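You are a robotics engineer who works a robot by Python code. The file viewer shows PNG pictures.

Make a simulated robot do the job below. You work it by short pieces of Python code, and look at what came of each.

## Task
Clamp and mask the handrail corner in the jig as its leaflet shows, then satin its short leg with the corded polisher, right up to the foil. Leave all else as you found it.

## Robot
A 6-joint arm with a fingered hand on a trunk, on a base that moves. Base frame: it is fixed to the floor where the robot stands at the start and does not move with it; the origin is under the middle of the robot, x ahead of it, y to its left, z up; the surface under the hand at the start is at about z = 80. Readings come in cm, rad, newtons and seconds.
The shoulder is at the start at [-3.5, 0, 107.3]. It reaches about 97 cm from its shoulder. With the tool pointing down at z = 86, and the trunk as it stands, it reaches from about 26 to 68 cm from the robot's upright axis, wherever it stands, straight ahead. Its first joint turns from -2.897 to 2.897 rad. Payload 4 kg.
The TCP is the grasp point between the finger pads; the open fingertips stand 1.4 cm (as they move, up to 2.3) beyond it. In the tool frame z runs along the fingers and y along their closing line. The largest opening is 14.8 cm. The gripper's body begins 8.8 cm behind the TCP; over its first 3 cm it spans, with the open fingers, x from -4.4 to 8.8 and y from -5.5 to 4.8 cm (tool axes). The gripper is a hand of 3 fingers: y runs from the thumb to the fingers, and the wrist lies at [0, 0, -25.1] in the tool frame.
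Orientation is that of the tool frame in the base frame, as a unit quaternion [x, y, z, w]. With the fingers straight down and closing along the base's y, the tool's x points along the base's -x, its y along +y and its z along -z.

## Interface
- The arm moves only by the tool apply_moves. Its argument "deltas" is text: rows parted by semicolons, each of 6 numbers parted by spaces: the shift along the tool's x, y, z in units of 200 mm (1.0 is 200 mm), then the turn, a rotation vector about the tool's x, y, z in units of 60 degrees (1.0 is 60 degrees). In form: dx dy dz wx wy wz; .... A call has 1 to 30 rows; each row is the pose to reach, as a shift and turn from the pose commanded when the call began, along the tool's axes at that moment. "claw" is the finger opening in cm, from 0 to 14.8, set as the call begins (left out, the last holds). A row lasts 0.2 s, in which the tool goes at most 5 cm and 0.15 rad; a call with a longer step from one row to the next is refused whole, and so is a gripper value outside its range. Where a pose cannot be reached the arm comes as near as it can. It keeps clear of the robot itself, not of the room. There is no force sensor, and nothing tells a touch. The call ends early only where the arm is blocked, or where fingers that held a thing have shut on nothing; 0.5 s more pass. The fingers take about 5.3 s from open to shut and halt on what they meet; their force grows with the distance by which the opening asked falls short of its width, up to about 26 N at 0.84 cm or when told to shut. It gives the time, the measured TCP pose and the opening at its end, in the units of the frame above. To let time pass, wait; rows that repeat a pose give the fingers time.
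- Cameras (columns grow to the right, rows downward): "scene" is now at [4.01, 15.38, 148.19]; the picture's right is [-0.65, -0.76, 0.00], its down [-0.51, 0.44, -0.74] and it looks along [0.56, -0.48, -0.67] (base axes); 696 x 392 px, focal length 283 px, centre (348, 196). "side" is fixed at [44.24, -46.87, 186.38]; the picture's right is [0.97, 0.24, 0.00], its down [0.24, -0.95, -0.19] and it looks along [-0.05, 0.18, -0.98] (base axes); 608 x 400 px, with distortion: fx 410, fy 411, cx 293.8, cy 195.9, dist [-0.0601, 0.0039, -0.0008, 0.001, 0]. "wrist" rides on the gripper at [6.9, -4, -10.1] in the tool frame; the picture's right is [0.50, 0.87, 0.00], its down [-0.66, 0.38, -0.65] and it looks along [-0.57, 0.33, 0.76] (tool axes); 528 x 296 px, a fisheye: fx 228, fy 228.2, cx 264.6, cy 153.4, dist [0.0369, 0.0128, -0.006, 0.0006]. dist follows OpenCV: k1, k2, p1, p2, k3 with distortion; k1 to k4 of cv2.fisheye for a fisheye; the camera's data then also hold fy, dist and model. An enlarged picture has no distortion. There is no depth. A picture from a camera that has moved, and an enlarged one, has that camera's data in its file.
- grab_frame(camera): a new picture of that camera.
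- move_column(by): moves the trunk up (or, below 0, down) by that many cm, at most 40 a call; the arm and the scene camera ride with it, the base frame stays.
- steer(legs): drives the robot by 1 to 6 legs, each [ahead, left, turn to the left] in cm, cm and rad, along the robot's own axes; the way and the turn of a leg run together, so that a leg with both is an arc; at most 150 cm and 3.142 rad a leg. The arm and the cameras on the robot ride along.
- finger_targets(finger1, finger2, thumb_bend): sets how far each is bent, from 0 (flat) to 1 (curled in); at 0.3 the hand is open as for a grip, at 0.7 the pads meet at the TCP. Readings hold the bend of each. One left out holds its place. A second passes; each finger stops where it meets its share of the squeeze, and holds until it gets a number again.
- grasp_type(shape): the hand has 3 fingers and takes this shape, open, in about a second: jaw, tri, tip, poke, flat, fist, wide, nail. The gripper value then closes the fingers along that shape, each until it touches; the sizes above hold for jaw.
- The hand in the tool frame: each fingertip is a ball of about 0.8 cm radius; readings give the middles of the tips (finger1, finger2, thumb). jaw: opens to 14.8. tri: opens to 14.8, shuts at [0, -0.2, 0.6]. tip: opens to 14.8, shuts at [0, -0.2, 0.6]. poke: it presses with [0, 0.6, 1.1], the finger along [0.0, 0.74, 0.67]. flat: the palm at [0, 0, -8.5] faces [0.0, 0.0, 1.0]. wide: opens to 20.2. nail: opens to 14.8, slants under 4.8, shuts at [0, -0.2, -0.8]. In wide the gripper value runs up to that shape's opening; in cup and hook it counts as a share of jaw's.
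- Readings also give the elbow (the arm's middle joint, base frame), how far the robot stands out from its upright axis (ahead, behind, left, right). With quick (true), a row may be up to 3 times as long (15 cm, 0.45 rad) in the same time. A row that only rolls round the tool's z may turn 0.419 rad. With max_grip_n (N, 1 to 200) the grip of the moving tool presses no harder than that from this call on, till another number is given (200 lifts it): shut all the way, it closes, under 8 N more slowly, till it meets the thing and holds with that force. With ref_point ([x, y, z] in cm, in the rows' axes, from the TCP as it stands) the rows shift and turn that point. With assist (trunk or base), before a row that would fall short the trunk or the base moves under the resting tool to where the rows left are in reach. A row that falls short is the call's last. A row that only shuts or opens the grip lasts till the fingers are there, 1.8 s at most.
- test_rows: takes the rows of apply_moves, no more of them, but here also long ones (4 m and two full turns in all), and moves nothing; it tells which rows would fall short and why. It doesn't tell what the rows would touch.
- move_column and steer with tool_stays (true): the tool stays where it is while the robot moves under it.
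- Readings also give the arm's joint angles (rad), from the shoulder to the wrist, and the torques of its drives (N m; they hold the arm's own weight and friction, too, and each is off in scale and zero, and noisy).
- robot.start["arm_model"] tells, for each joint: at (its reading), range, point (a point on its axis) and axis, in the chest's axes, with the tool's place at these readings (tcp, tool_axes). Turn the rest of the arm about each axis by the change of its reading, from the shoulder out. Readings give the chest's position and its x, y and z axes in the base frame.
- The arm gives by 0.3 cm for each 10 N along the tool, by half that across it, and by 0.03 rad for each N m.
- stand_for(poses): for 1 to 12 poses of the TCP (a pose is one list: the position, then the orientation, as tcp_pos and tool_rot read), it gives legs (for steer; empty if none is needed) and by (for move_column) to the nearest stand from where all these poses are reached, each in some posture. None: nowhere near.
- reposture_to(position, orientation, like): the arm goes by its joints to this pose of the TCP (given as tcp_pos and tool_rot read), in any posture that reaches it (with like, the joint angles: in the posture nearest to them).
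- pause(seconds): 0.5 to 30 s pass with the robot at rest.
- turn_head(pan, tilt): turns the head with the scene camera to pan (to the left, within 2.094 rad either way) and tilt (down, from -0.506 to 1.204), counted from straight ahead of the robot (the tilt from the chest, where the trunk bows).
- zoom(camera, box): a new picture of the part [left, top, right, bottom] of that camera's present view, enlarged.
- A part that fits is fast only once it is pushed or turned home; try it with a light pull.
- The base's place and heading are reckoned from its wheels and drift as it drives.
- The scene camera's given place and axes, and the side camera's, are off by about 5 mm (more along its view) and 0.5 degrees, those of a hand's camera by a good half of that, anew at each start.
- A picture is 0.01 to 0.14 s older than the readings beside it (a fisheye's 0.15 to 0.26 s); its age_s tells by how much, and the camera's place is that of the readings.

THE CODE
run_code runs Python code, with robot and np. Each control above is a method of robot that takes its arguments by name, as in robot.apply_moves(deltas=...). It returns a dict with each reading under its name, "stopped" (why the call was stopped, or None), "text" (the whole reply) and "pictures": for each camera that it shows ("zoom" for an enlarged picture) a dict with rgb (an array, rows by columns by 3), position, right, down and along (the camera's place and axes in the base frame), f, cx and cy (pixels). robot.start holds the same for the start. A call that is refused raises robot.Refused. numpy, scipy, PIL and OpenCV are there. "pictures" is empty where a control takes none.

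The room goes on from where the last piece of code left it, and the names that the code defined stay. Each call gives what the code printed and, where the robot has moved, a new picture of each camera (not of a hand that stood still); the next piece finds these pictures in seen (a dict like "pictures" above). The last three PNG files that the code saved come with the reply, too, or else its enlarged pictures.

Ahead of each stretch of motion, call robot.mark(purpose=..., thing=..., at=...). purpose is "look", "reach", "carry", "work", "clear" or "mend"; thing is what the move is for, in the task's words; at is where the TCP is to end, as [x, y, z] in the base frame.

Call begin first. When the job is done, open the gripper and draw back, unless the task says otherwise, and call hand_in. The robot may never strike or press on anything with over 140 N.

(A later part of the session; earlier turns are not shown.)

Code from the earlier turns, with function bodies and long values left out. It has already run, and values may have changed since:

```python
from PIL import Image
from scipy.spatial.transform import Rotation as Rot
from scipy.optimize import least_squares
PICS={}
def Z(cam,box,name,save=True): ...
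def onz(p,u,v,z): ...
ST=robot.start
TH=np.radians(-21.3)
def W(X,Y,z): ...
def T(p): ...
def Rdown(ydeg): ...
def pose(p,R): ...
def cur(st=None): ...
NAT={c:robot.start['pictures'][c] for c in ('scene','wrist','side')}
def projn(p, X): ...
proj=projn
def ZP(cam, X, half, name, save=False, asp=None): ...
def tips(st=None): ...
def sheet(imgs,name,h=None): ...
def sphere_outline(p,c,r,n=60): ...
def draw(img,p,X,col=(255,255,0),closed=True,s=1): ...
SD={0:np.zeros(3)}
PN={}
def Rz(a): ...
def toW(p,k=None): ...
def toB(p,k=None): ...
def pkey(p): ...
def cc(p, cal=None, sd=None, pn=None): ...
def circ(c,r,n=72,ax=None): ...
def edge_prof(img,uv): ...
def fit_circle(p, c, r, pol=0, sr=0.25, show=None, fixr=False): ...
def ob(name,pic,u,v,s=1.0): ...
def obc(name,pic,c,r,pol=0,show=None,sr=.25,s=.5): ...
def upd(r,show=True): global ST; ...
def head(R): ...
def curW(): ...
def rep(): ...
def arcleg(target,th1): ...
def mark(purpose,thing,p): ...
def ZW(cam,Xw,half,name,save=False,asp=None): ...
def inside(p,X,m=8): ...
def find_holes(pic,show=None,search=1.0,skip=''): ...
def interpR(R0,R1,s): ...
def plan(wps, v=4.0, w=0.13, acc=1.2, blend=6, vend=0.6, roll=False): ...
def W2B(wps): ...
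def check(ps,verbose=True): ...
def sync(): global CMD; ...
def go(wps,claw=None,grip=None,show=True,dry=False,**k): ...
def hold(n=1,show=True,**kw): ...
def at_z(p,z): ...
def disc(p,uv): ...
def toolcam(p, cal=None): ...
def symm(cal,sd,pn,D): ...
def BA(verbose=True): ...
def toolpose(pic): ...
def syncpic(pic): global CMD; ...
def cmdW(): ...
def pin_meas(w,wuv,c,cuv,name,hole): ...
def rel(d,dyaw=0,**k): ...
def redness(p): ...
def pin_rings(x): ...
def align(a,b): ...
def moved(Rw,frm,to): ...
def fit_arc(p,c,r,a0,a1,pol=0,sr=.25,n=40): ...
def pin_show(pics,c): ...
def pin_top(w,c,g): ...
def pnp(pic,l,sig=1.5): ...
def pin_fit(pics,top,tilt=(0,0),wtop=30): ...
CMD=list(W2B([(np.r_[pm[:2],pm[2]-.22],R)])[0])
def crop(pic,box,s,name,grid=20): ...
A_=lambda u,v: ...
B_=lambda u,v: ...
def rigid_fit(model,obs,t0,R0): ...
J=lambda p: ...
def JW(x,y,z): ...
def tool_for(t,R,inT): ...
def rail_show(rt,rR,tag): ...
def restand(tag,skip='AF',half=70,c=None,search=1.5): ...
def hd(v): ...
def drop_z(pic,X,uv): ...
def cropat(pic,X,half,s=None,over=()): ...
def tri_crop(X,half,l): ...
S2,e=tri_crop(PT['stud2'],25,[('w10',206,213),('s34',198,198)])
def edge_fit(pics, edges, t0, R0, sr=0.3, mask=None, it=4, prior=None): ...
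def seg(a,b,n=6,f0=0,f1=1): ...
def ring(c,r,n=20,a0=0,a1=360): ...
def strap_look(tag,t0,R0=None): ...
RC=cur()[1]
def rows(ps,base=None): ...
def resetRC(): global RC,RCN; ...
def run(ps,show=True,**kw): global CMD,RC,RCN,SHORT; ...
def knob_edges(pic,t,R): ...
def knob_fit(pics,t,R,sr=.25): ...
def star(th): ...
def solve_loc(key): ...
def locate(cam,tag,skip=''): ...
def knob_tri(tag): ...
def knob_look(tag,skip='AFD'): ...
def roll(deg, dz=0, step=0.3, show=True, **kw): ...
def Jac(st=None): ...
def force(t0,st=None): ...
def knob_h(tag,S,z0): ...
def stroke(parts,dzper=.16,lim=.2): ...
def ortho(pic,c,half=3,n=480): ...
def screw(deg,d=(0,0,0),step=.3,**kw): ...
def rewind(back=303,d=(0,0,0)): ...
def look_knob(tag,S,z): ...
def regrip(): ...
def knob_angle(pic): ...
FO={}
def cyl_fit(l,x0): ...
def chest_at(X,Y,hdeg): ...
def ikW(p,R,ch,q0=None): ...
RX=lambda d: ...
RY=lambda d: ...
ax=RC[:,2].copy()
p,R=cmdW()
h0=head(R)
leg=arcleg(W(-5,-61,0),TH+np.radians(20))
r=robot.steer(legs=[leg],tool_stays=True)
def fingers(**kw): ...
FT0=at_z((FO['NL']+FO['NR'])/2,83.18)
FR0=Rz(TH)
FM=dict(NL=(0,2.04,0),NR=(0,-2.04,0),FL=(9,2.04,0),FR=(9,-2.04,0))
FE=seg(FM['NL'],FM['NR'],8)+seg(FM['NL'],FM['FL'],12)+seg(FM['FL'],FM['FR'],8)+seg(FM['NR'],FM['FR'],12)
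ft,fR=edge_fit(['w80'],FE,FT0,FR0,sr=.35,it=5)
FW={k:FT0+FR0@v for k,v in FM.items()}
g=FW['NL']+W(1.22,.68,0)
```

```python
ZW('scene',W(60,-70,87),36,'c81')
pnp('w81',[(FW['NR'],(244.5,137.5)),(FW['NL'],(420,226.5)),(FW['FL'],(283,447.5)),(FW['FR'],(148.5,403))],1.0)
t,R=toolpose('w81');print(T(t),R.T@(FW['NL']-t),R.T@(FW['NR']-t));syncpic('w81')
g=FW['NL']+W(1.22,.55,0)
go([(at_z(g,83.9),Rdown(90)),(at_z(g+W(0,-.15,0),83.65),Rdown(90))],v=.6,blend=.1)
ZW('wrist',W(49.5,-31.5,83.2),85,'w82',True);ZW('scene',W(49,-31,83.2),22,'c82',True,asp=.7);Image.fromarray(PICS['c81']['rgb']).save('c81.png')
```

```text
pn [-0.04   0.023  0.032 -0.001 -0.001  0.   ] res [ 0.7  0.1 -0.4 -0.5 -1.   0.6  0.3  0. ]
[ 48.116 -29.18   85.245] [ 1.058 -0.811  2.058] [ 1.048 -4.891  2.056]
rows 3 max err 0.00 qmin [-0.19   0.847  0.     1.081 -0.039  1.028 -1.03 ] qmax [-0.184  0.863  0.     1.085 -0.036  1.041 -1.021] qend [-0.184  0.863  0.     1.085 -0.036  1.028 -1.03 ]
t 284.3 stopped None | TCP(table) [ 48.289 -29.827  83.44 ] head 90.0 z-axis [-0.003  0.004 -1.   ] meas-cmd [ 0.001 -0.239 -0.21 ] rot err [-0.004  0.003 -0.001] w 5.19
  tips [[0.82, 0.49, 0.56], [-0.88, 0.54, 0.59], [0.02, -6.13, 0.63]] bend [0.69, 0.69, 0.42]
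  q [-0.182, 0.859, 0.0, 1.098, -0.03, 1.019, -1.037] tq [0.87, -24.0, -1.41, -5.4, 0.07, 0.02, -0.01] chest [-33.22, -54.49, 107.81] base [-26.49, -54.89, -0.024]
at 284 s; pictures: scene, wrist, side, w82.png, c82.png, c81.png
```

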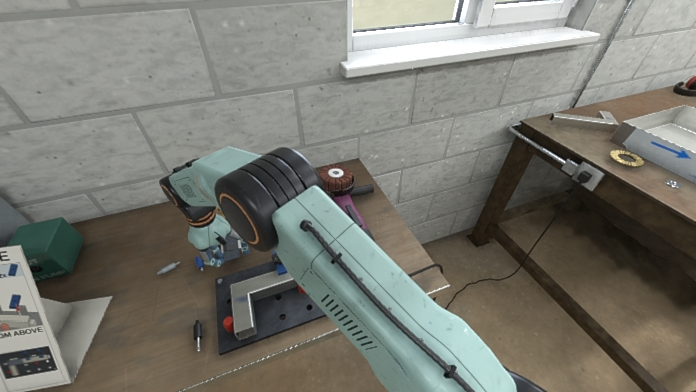

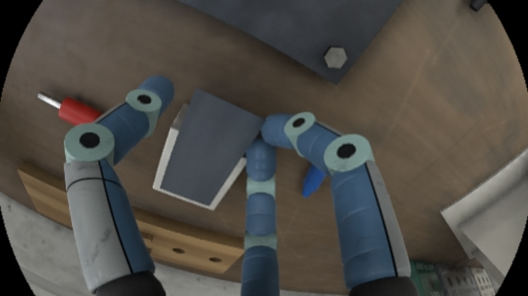

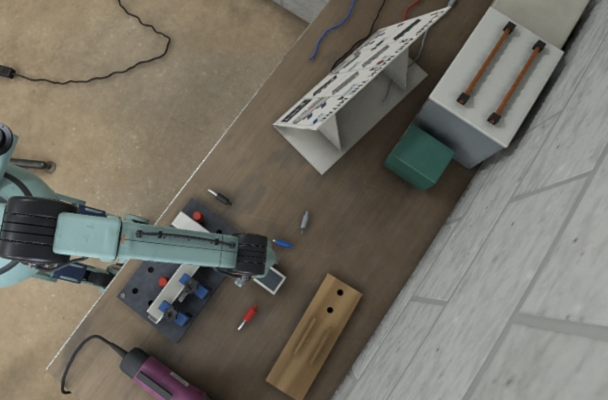

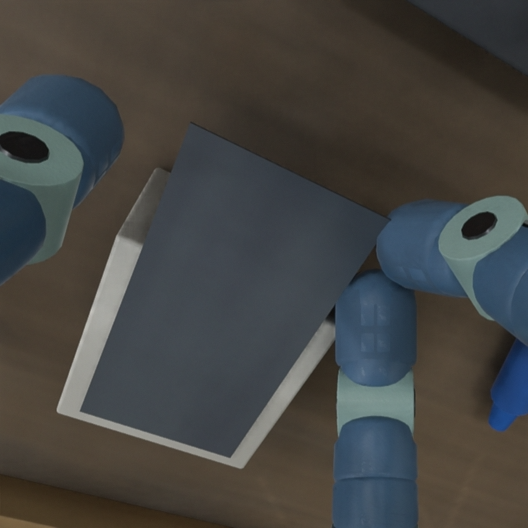

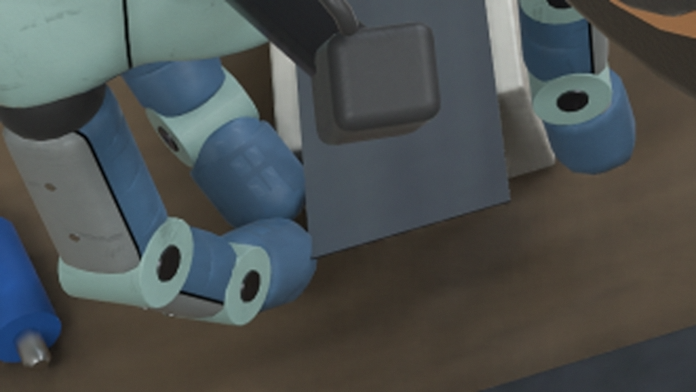

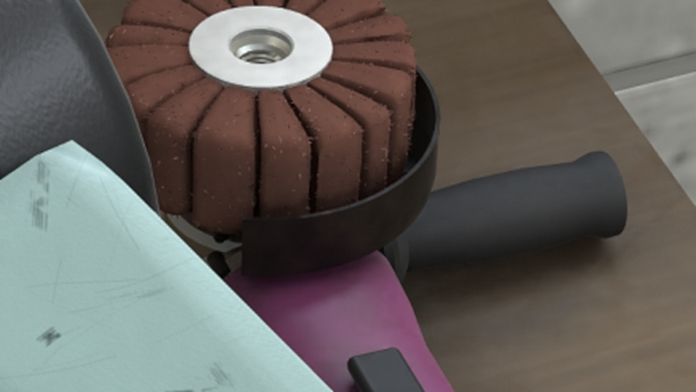

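```python
def foil_in_tool(pic,corners=None,init=None,level=True):
    t,R=toolpose(pic);p=cc(pic)
    if corners:
        def f(x):
            Rr=Rot.from_rotvec(x[3:]).as_matrix()@init[1];return np.concatenate([proj(p,x[:3]+Rr@FM[k])[0]-uv for k,uv in corners.items()]+[x[3:5]*(300 if level else 1)])
        s=least_squares(f,np.r_[init[0],0,0,0]);ft,fR=s.x[:3],Rot.from_rotvec(s.x[3:]).as_matrix()@init[1];print('res',s.fun.round(1))
    print('in tool',{k:(R.T@(ft+fR@v-t)).round(2).tolist() for k,v in FM.items()});return ft,fR
ft,fR=foil_in_tool('w82',dict(NR=(191,124),NL=(389,220),FL=(231,457),FR=(79.5,411.5)),(FT0,FR0))
t,R=toolpose('w82');e=R.T@(ft+fR@FM['NR']-t);print(e)
run([(CMD[0]+[0,0,np.clip(.45-e[2],-.2,.2)],CMD[1])],grip=4)
rth=-e[1]+.7-.25;b=.3+(8.2-rth)/18.5+.008;print(b)
fingers(thumb_bend=float(b))
ZW('wrist',W(49.5,-31.5,83.2),85,'w83',True);ZW('scene',W(49,-31,83.2),22,'c83',True,asp=.7)
```

```text
res [-0.3 -0.1  0.4 -0.1 -1.2  0.3  1.  -0.1 -0.2  0. ]
in tool {'NL': [1.25, -0.37, 0.43], 'NR': [1.23, -4.45, 0.41], 'FL': [-7.75, -0.33, 0.38], 'FR': [-7.77, -4.41, 0.36]}
[ 1.231 -4.45   0.407]
t 284.6 stopped None | TCP(table) [ 48.251 -29.67   83.5  ] head 90.0 z-axis [-0.003  0.004 -1.   ] meas-cmd [-0.038 -0.082 -0.193] rot err [-0.004  0.003 -0.001] w 5.34
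  tips [[0.82, 0.49, 0.56], [-0.88, 0.54, 0.59], [0.04, -6.31, 0.6]] bend [0.69, 0.69, 0.42]
  q [-0.182, 0.859, 0.0, 1.1, -0.03, 1.018, -1.037] tq [0.8, -24.71, -1.78, -5.71, 0.09, 0.11, -0.01] chest [-33.23, -54.49, 107.81] base [-26.49, -54.89, -0.024]
0.48639508364804424
t 285.9 stopped None | TCP(table) [ 48.254 -29.679  83.5  ] head 90.0 z-axis [-0.003  0.004 -1.   ] meas-cmd [-0.034 -0.092 -0.193] rot err [-0.004  0.003 -0.001] w 4.13
  tips [[0.82, 0.49, 0.56], [-0.88, 0.54, 0.59], [-0.03, -5.07, 0.77]] bend [0.69, 0.69, 0.48]
  q [-0.182, 0.857, 0.0, 1.1, -0.03, 1.018, -1.037] tq [0.82, -24.54, -1.49, -5.39, 0.2, 0.02, -0.03] chest [-33.23, -54.5, 107.81] base [-26.49, -54.89, -0.024]
at 286 s; pictures: scene, wrist, side, w83.png, c83.png
```

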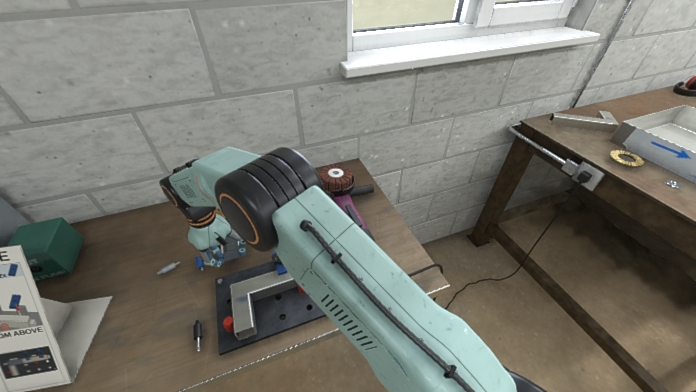

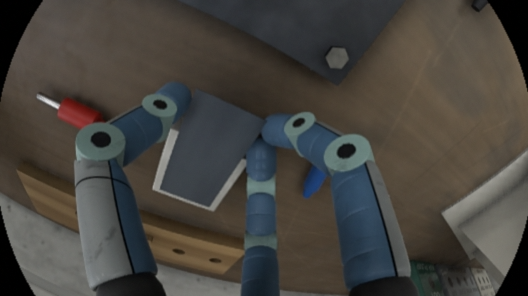

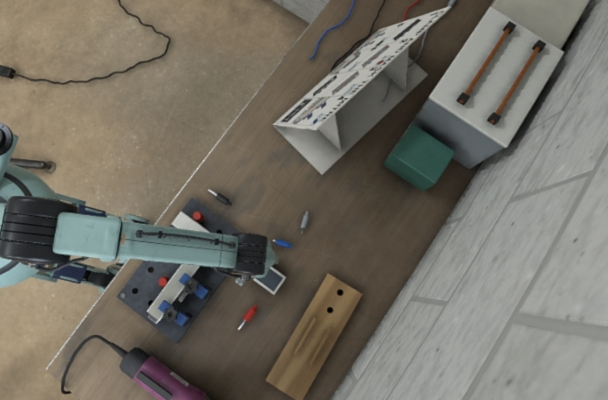

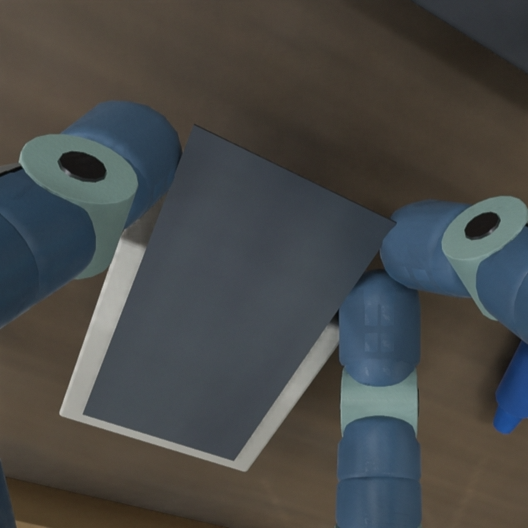

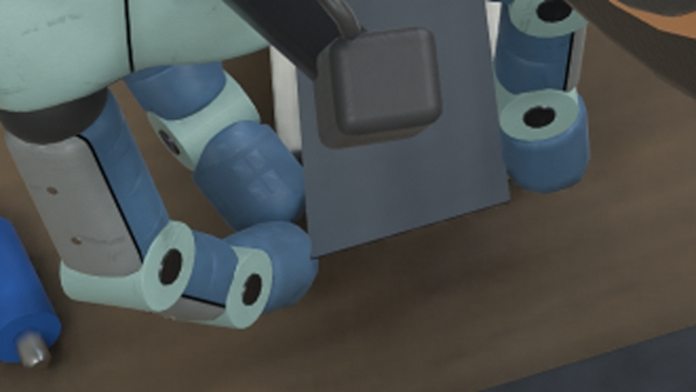

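```python
fingers(thumb_bend=.508)
mark('carry','masking foil onto the long leg at the corner',W(33.5,-39.4,85.7))
rel((0,0,1.5),v=.5)
ZW('wrist',W(49.5,-31.5,84.7),85,'w84',True);ZW('scene',W(50,-31,84.7),26,'c84',True,asp=.7)
```

```text
t 287.2 stopped None | TCP(table) [ 48.251 -29.67   83.5  ] head 90.0 z-axis [-0.003  0.004 -1.   ] meas-cmd [-0.038 -0.082 -0.193] rot err [-0.004  0.003 -0.001] w 3.56
  tips [[0.98, 0.43, 0.62], [-0.9, 0.63, 0.61], [0.04, -4.5, 0.56]] bend [0.69, 0.69, 0.5]
  q [-0.182, 0.857, 0.0, 1.1, -0.03, 1.018, -1.037] tq [0.82, -24.12, -1.31, -5.88, 0.17, 0.12, -0.05] chest [-33.22, -54.49, 107.81] base [-26.49, -54.89, -0.024]
rows 3 max err 0.00 qmin [-0.184  0.841  0.     1.082 -0.036  1.036 -1.03 ] qmax [-0.184  0.855  0.     1.084 -0.036  1.053 -1.03 ] qend [-0.184  0.841  0.     1.082 -0.036  1.053 -1.03 ]
t 288.3 stopped None | TCP(table) [ 48.178 -29.816  85.01 ] head 90.0 z-axis [-0.003  0.004 -1.   ] meas-cmd [-0.11  -0.228 -0.183] rot err [-0.004  0.003 -0.001] w 3.56
  tips [[0.8, 0.55, 0.59], [-0.87, 0.5, 0.62], [0.04, -4.5, 0.56]] bend [0.69, 0.69, 0.5]
  q [-0.183, 0.834, 0.0, 1.098, -0.03, 1.042, -1.035] tq [1.07, -24.89, -1.25, -5.42, 0.12, 0.05, -0.06] chest [-33.22, -54.5, 107.81] base [-26.49, -54.89, -0.024]
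at 288 s; pictures: scene, wrist, side, w84.png, c84.png
```

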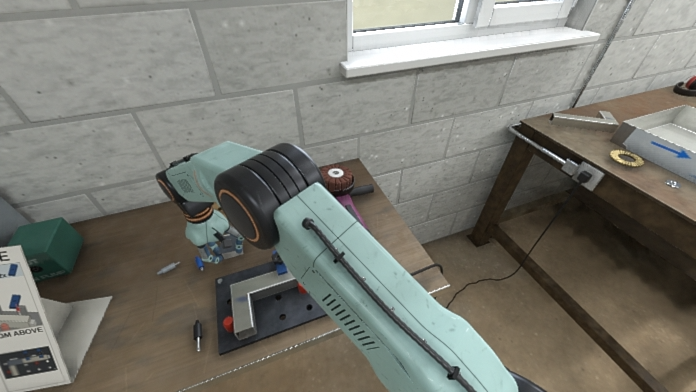

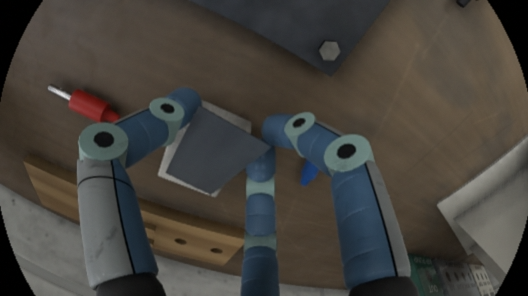

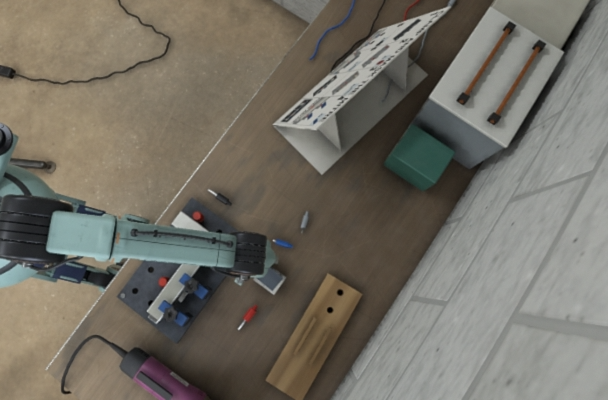

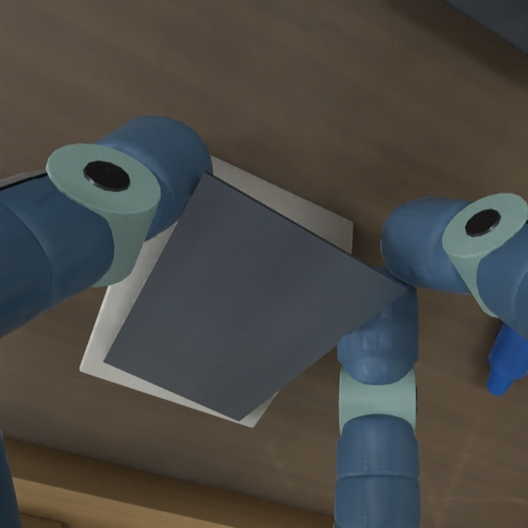

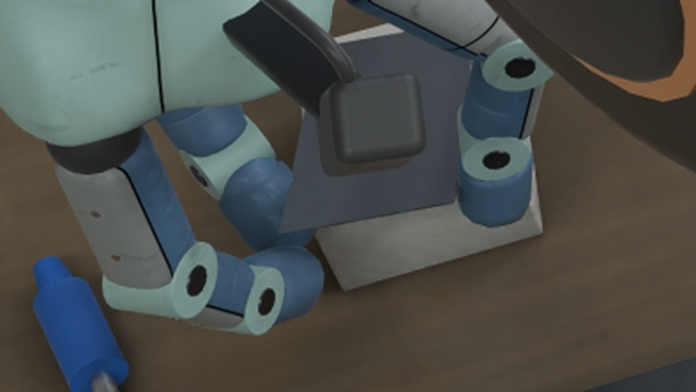

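```python
obs=[('w84','NR',204,173),('w84','NL',409,289),('w84','FL',239,421),('w84','FR',103,361),('c84','NL',279,233),('c84','NR',456,202)]
ft,fR=rigid_fit(FM,obs,FT0+[0,0,2],FR0);t,R=toolpose('w84')
print(Rot.from_matrix(FR0.T@fR).as_euler('ZYX',degrees=True))
for k,v in FM.items(): print(k,T(ft+fR@v),R.T@(ft+fR@v-t))
print(T(t),[T(onz(cc('w84'),*uv,83.13)) for uv in ((79,370),(252,428))])
ZW('wrist',t+R@[0,0,.2],28,'w85');ZW('wrist',t+R@[0,-4,.2],28,'w86');sheet([PICS['w86']['rgb'],PICS['w85']['rgb']],'fit')
```

```text
res [0.02 0.04 0.01 0.01 0.04 0.02]
[-3.388 17.748  3.603]
NL [ 47.218 -29.609  86.476] [ 0.969  0.111 -1.324]
NR [ 46.899 -33.669  86.232] [ 1.289 -3.95  -1.098]
FL [ 55.775 -30.116  83.732] [-7.596 -0.414  1.392]
FR [ 55.456 -34.176  83.488] [-7.275 -4.475  1.618]
[ 48.183 -29.714  85.148] [array([ 56.603, -34.695,  83.13 ]), array([ 56.655, -29.463,  83.13 ])]
at 288 s; pictures: fit.png
```

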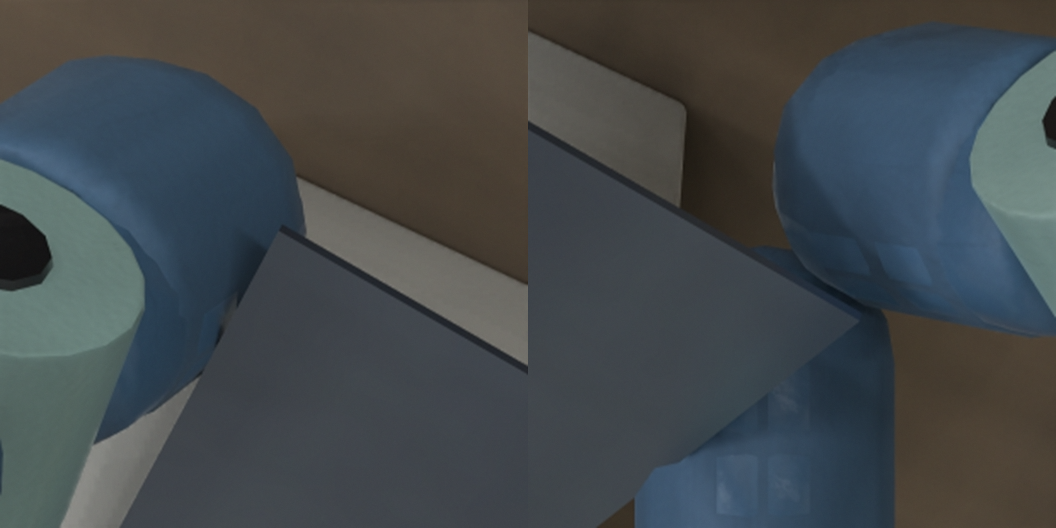

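```python
ZW('scene',W(55,-32,83.5),14,'c85',asp=.7);ZW('wrist',W(55.6,-32,83.4),38,'w87');ZW('side',W(54,-32,83.5),22,'s87',asp=.9)
ims=[]
for n in ('c85','w87','s87'):
    p=cc(n);im=p['rgb'].copy();draw(im,p,np.array([ft+fR@FM[k] for k in ('NL','FL','FR','NR')]));ims.append(im)
sheet(ims,'fit',480)
```

```text
at 288 s; pictures: none, as the robot has not moved
```

```python
sheet(ims,'fit2',480);print([i.shape for i in ims])
```

```text
[(392, 696, 3), (528, 528, 3), (397, 608, 3)]
at 288 s; pictures: none, as the robot has not moved
```

```python
sheet(ims,'fit',420)
```

```text
at 288 s; pictures: fit.png
```

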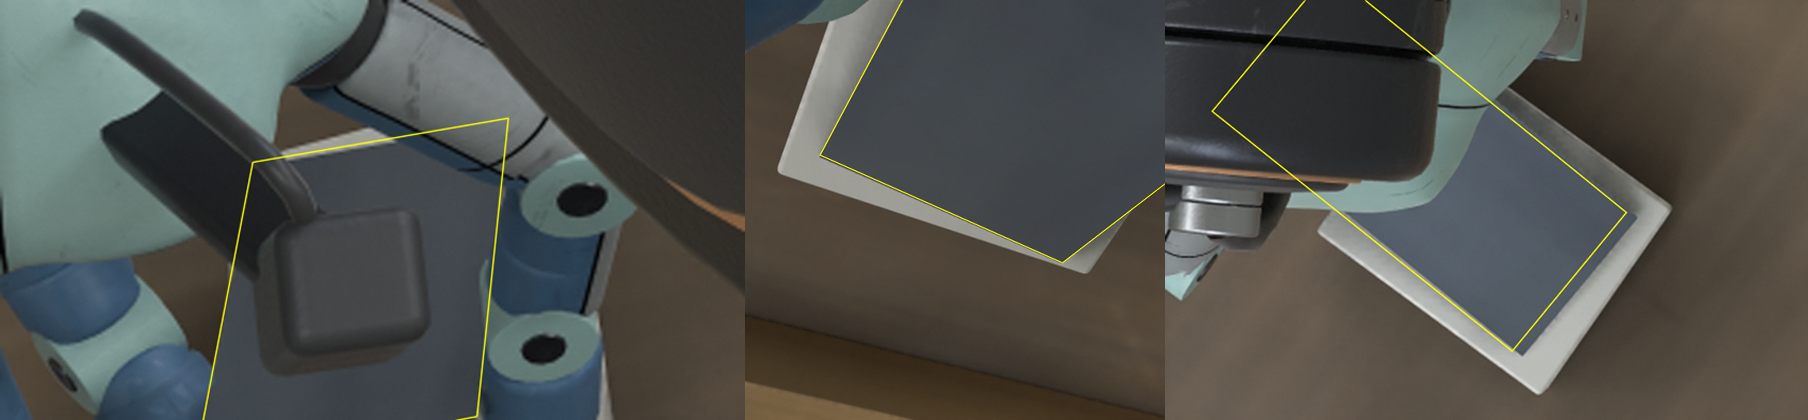

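```python
mark('mend','masking foil, lay it back and grip anew',W(48.2,-29.6,83.7))
rel((.1,0,-1.5),v=.5)
ZW('wrist',W(49.5,-31.5,83.2),85,'w88')
fingers(thumb_bend=.455)
ZW('wrist',W(49.5,-31.5,83.2),85,'w89');ZW('scene',W(50,-31,83.2),26,'c89',True,asp=.7);sheet([PICS['w88']['rgb'],PICS['w89']['rgb']],'fit')
```

```text
rows 4 max err 0.00 qmin [-0.184  0.847  0.     1.08  -0.036  1.031 -1.03 ] qmax [-0.183  0.865  0.     1.081 -0.036  1.047 -1.03 ] qend [-0.183  0.865  0.     1.08  -0.036  1.031 -1.03 ]
t 289.4 stopped None | TCP(table) [ 48.357 -29.779  83.49 ] head 90.0 z-axis [-0.003  0.004 -1.   ] meas-cmd [-0.031 -0.192 -0.203] rot err [-0.004  0.003 -0.001] w 3.56
  tips [[0.8, 0.55, 0.59], [-0.8, 0.5, 0.61], [0.04, -4.5, 0.56]] bend [0.69, 0.69, 0.5]
  q [-0.18, 0.859, 0.0, 1.094, -0.03, 1.023, -1.038] tq [1.28, -24.69, -1.53, -5.66, 0.01, 0.02, 0.0] chest [-33.23, -54.49, 107.81] base [-26.49, -54.89, -0.024]
t 290.7 stopped None | TCP(table) [ 48.342 -29.796  83.51 ] head 90.0 z-axis [-0.003  0.004 -1.   ] meas-cmd [-0.046 -0.208 -0.183] rot err [-0.004  0.003 -0.001] w 4.46
  tips [[0.8, 0.55, 0.59], [-0.8, 0.5, 0.61], [-0.07, -5.42, 0.61]] bend [0.69, 0.69, 0.45]
  q [-0.18, 0.857, 0.0, 1.096, -0.03, 1.023, -1.038] tq [1.06, -25.1, -1.6, -5.44, 0.02, -0.18, 0.01] chest [-33.24, -54.49, 107.81] base [-26.49, -54.89, -0.024]
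at 291 s; pictures: scene, wrist, side, c89.png, fit.png
```

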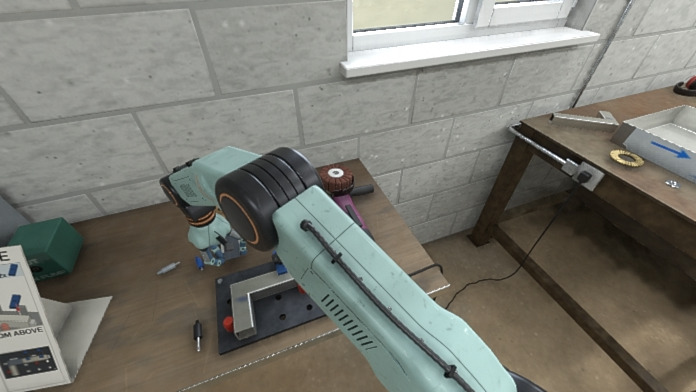

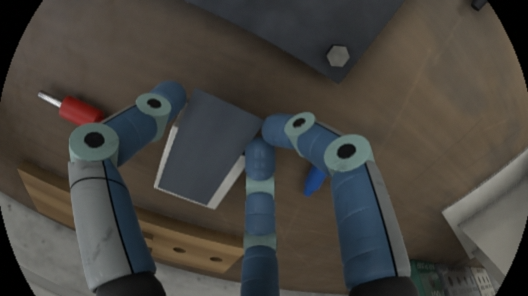

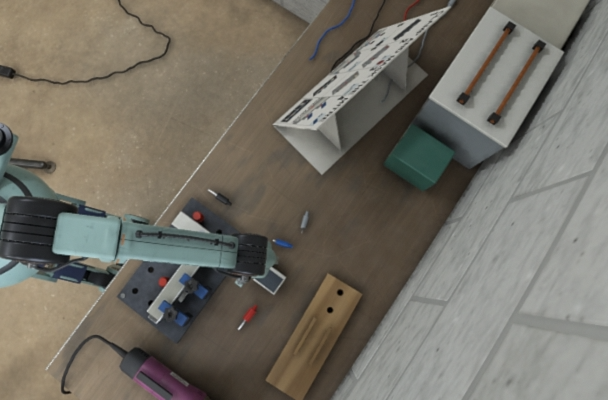

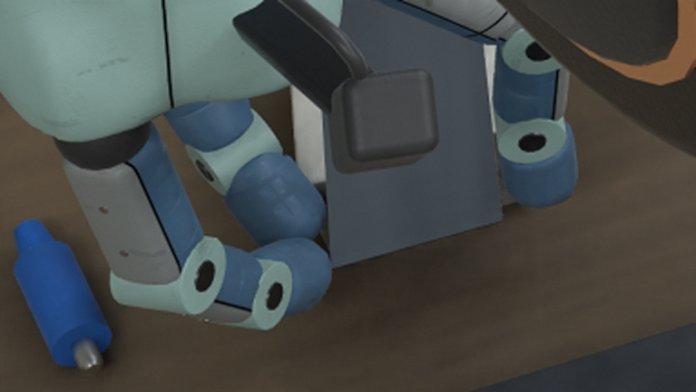

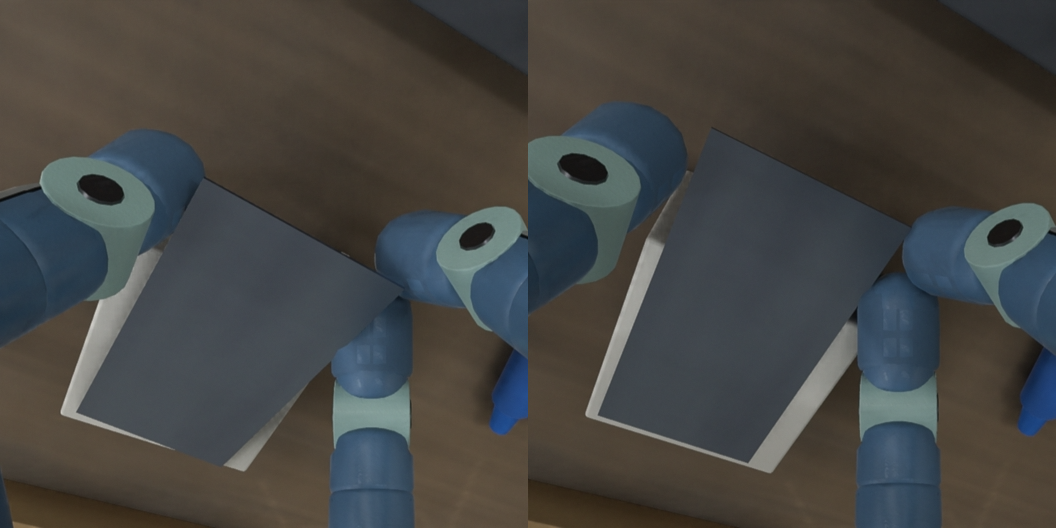

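```python
import inspect
rep()
print(FM,FW,FT0,FR0)
a=Z('wrist',[0,0,528,296],'w90');b=Z('scene',[0,0,696,392],'c90');c=Z('side',[0,0,608,400],'s90')
```

```text
t 290.7 stopped None | TCP(table) [ 48.342 -29.796  83.51 ] head 90.0 z-axis [-0.003  0.004 -1.   ] meas-cmd [-0.046 -0.208 -0.183] rot err [-0.004  0.003 -0.001] w 4.46
  tips [[0.8, 0.55, 0.59], [-0.8, 0.5, 0.61], [-0.07, -5.42, 0.61]] bend [0.69, 0.69, 0.45]
  q [-0.18, 0.857, 0.0, 1.096, -0.03, 1.023, -1.038] tq [1.06, -25.1, -1.6, -5.44, 0.02, -0.18, 0.01] chest [-33.24, -54.49, 107.81] base [-26.49, -54.89, -0.024]
{'NL': (0, 2.04, 0), 'NR': (0, -2.04, 0), 'FL': (9, 2.04, 0), 'FR': (9, -2.04, 0)} {'NL': array([ 32.961, -45.038,  83.18 ]), 'NR': array([ 31.479, -48.839,  83.18 ]), 'FL': array([ 41.346, -48.307,  83.18 ]), 'FR': array([ 39.864, -52.108,  83.18 ])} [ 32.22  -46.938  83.18 ] [[ 0.932  0.363  0.   ]
 [-0.363  0.932 -0.   ]
 [-0.     0.     1.   ]]
at 291 s; pictures: w90.png, c90.png, s90.png
```

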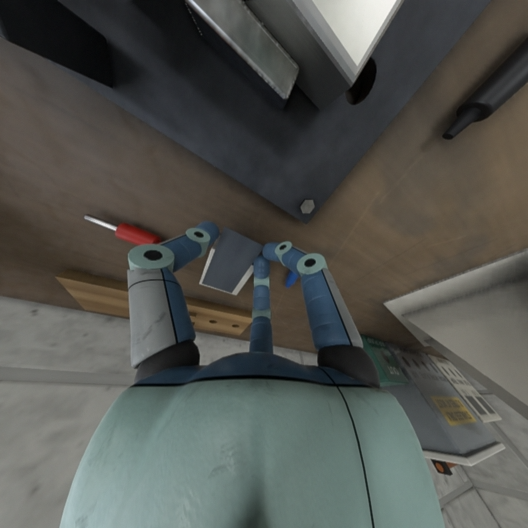

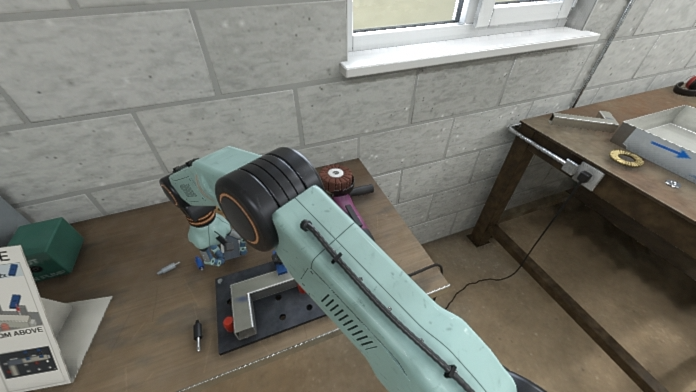

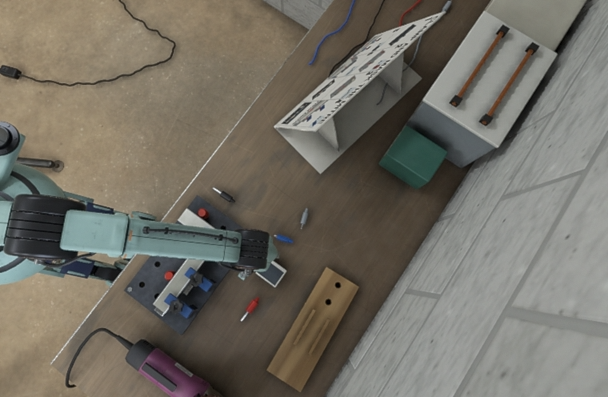

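```python
import os
print(sorted([f for f in os.listdir('.') if f.endswith('.png')]), os.getcwd())
NAT.clear()
a=ZW('wrist',W(49.5,-32,83.2),45,'w91',save=True)
b=ZW('side',W(52,-32,83.2),40,'s91',save=True)
c=ZW('scene',W(50,-32,83.2),45,'c91',save=True)
```

```text
['c1.png', 'c11.png', 'c12.png', 'c13.png', 'c14.png', 'c16z.png', 'c2.png', 'c3.png', 'c30.png', 'c32.png', 'c33.png', 'c34.png', 'c4.png', 'c41.png', 'c43.png', 'c47.png', 'c52.png', 'c81.png', 'c82.png', 'c83.png', 'c84.png', 'c89.png', 'c90.png', 'c_foil2.png', 'c_pins.png', 'fit.png', 'fit2.png', 'foil.png', 'leaf.png', 'leaf1.png', 'leaf2.png', 'leaf3.png', 'leaf4.png', 'leaf5.png', 's1.png', 's2.png', 's3.png', 's30.png', 's31.png', 's32.png', 's33.png', 's34.png', 's4.png', 's5.png', 's52.png', 's6.png', 's66.png', 's7.png', 's77.png', 's90.png', 's_foil2.png', 's_pins.png', 'sock.png', 'tips.png', 'w1.png', 'w11.png', 'w12.png', 'w13.png', 'w14.png', 'w22.png', 'w23.png', 'w3.png', 'w30.png', 'w31.png', 'w32.png', 'w33.png', 'w4.png', 'w40.png', 'w42.png', 'w43.png', 'w47.png', 'w48.png', 'w52.png', 'w63.png', 'w77.png', 'w81.png', 'w82.png', 'w83.png', 'w84.png', 'w90.png'] /workdir/runs/start0
at 291 s; pictures: w91.png, s91.png, c91.png
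```

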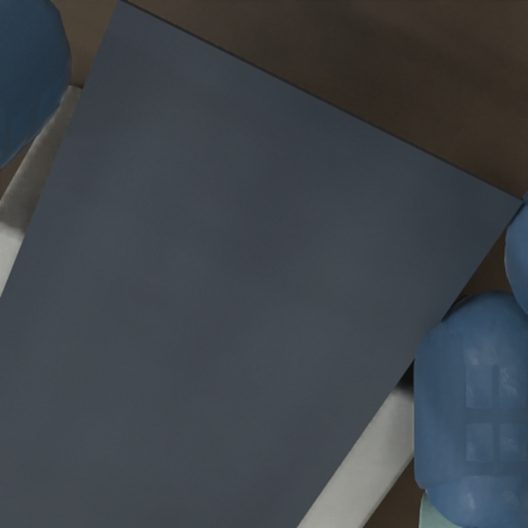

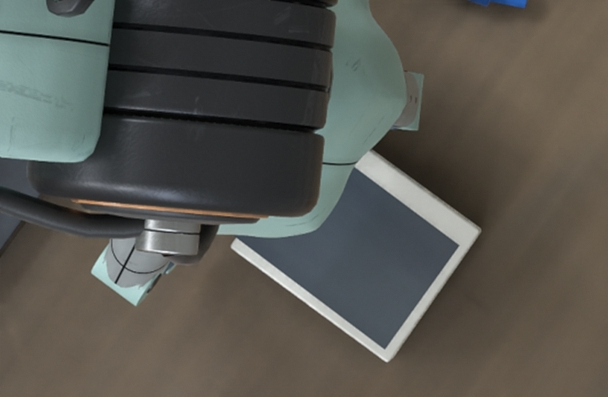

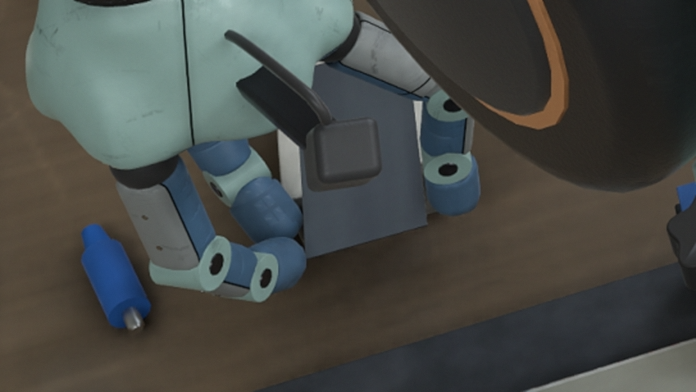

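View /workdir/runs/start0/leaf.png

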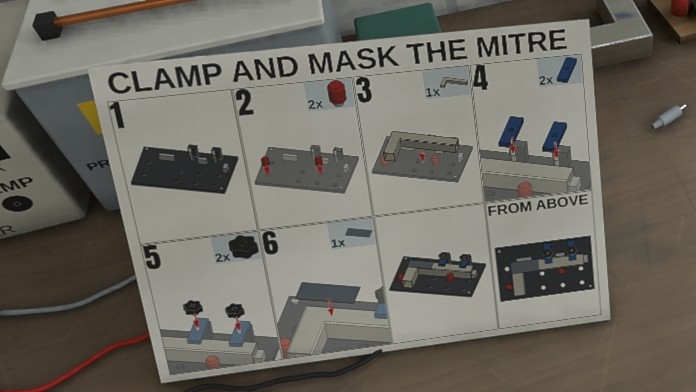

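View /workdir/runs/start0/leaf1.png

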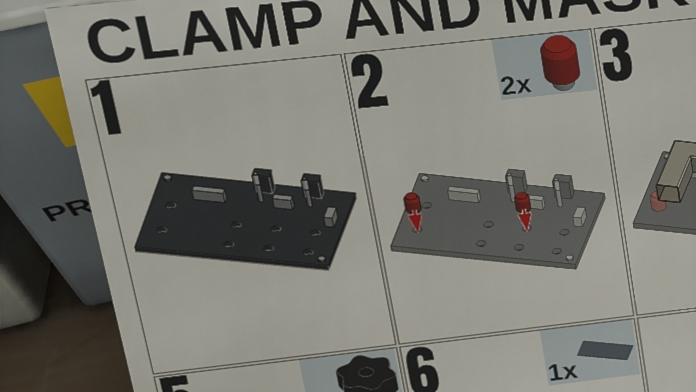

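View /workdir/runs/start0/leaf2.png

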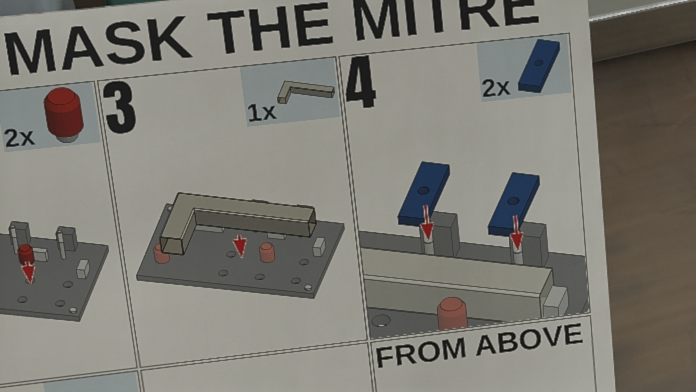

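View /workdir/runs/start0/leaf3.png

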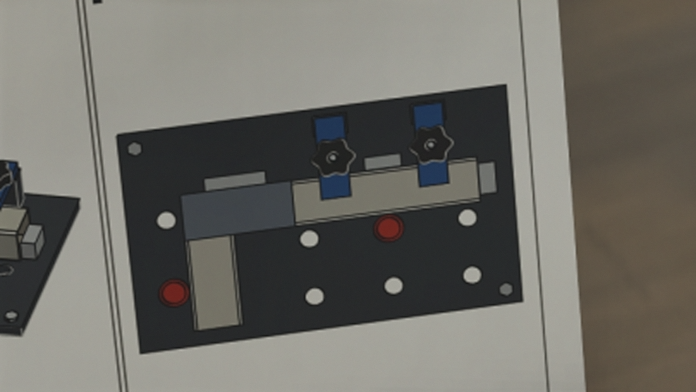

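View /workdir/runs/start0/foil.png

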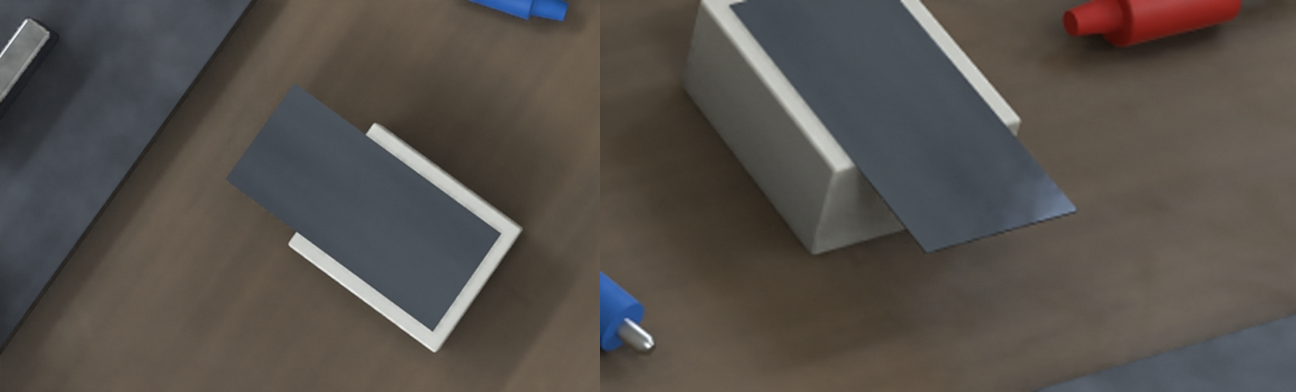

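```python
sheet([PICS[k]['rgb'] for k in ['w83','w84','w88']],'a1')
sheet([PICS[k]['rgb'] for k in ['c83','c84']],'a2',520)
sheet([PICS[k]['rgb'] for k in ['w85','w86','c85']],'a3',500)
```

```text
at 291 s; pictures: a1.png, a2.png, a3.png
```

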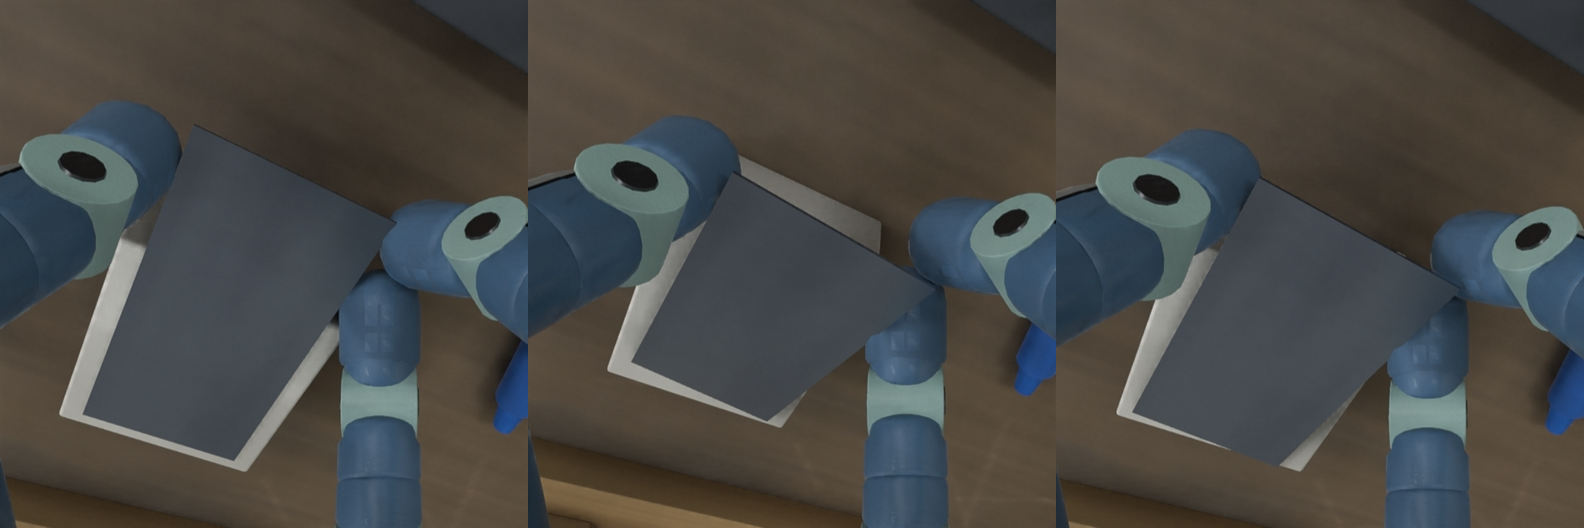

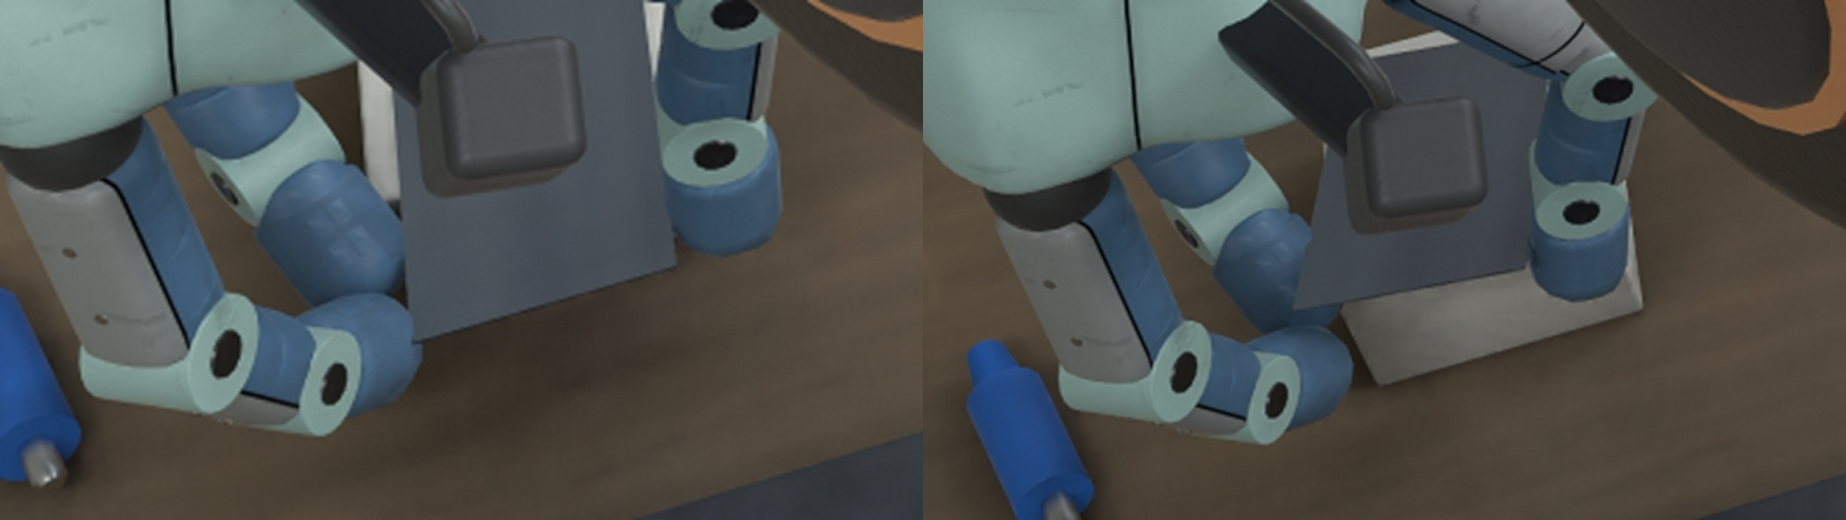

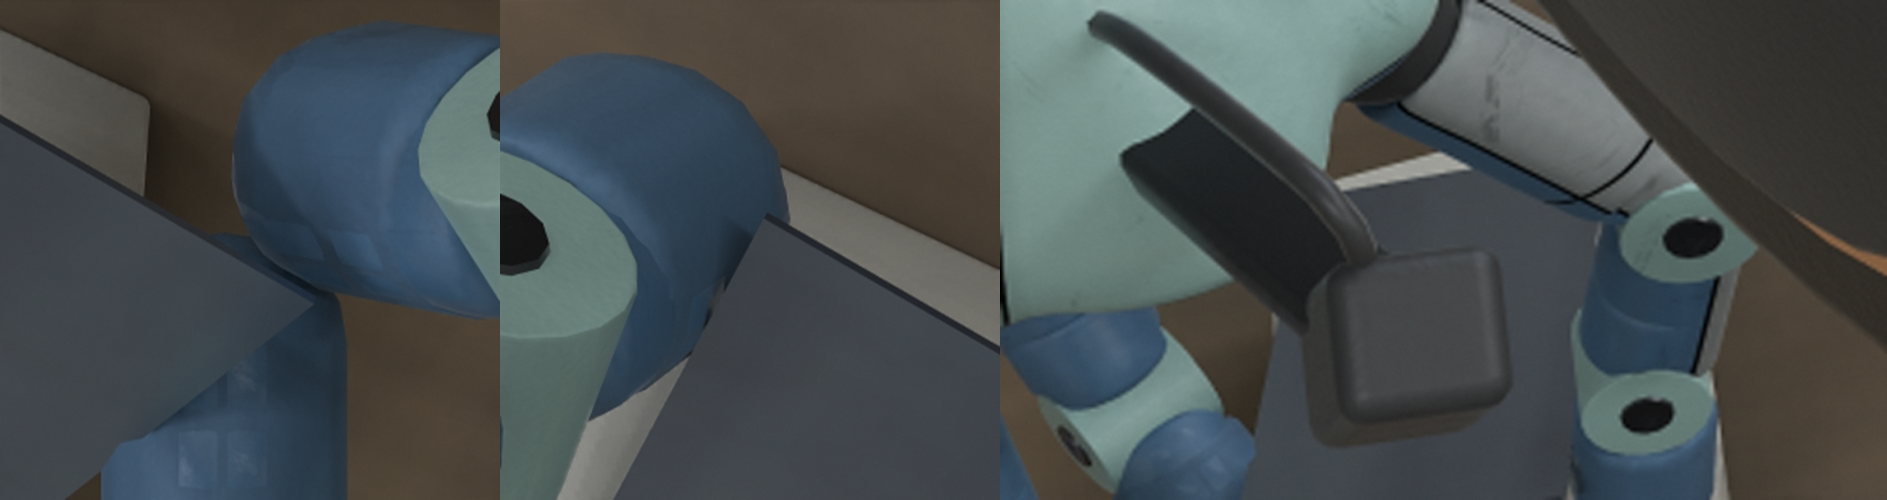

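```python
p=PICS['w89'];print(p['f'],p['cx'],p['cy'])
ft,fR=foil_in_tool('w89',{'NR':(184,128),'NL':(380,229),'FL':(222,462),'FR':(70,415)},(FT0,FR0))
print(T(ft),T(fR[:,0]),T(fR[:,2]))
tp,tR=toolpose('w89');print(T(tp),head(tR))
print(pkey(PICS['w89']),pkey(PICS['w89']) in PN, pkey(PICS['w91']), list(PN.keys())[-6:])
im=p['rgb'].copy();draw(im,cc('w89'),np.array([ft+fR@FM[k] for k in ['NL','NR','FR','FL']]))
draw(im,cc('w89'),np.array([W(50.14,-34.6,83.14),W(50.14,-29.45,83.14),W(56.55,-29.45,83.14),W(56.55,-34.6,83.14)]),(255,0,0))
sheet([im,p['rgb']],'a1',900)
print(FO)
```

```text
617.5 381.9 316.2
res [-0.5  1.3  1.2 -1.6 -2.   0.3  0.9 -0.1  0.3  0. ]
in tool {'NL': [1.17, -0.45, 0.45], 'NR': [1.2, -4.53, 0.44], 'FL': [-7.83, -0.52, 0.43], 'FR': [-7.8, -4.6, 0.43]}
[ 47.217 -32.216  83.341] [ 1.    -0.008 -0.001] [ 0.001 -0.001  1.   ]
[ 48.401 -29.732  83.793] 89.99730309654734
('wrist', 290.7) False ('wrist', 290.7) [('scene', 222.2), ('scene', 231.8), ('scene', 242.6), ('scene', 252.6), ('wrist', 280.7), ('wrist', 283.3)]
{'NL': array([ 32.945, -45.029,  83.204]), 'NR': array([ 31.494, -48.847,  83.201]), 'FL': array([ 41.333, -48.299,  83.154]), 'FR': array([ 39.848, -52.099,  83.13 ]), 'bNL': array([ 36.018, -45.647,  83.15 ]), 'bNR': array([ 34.144, -50.457,  83.125])}
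at 291 s; pictures: a1.png
```

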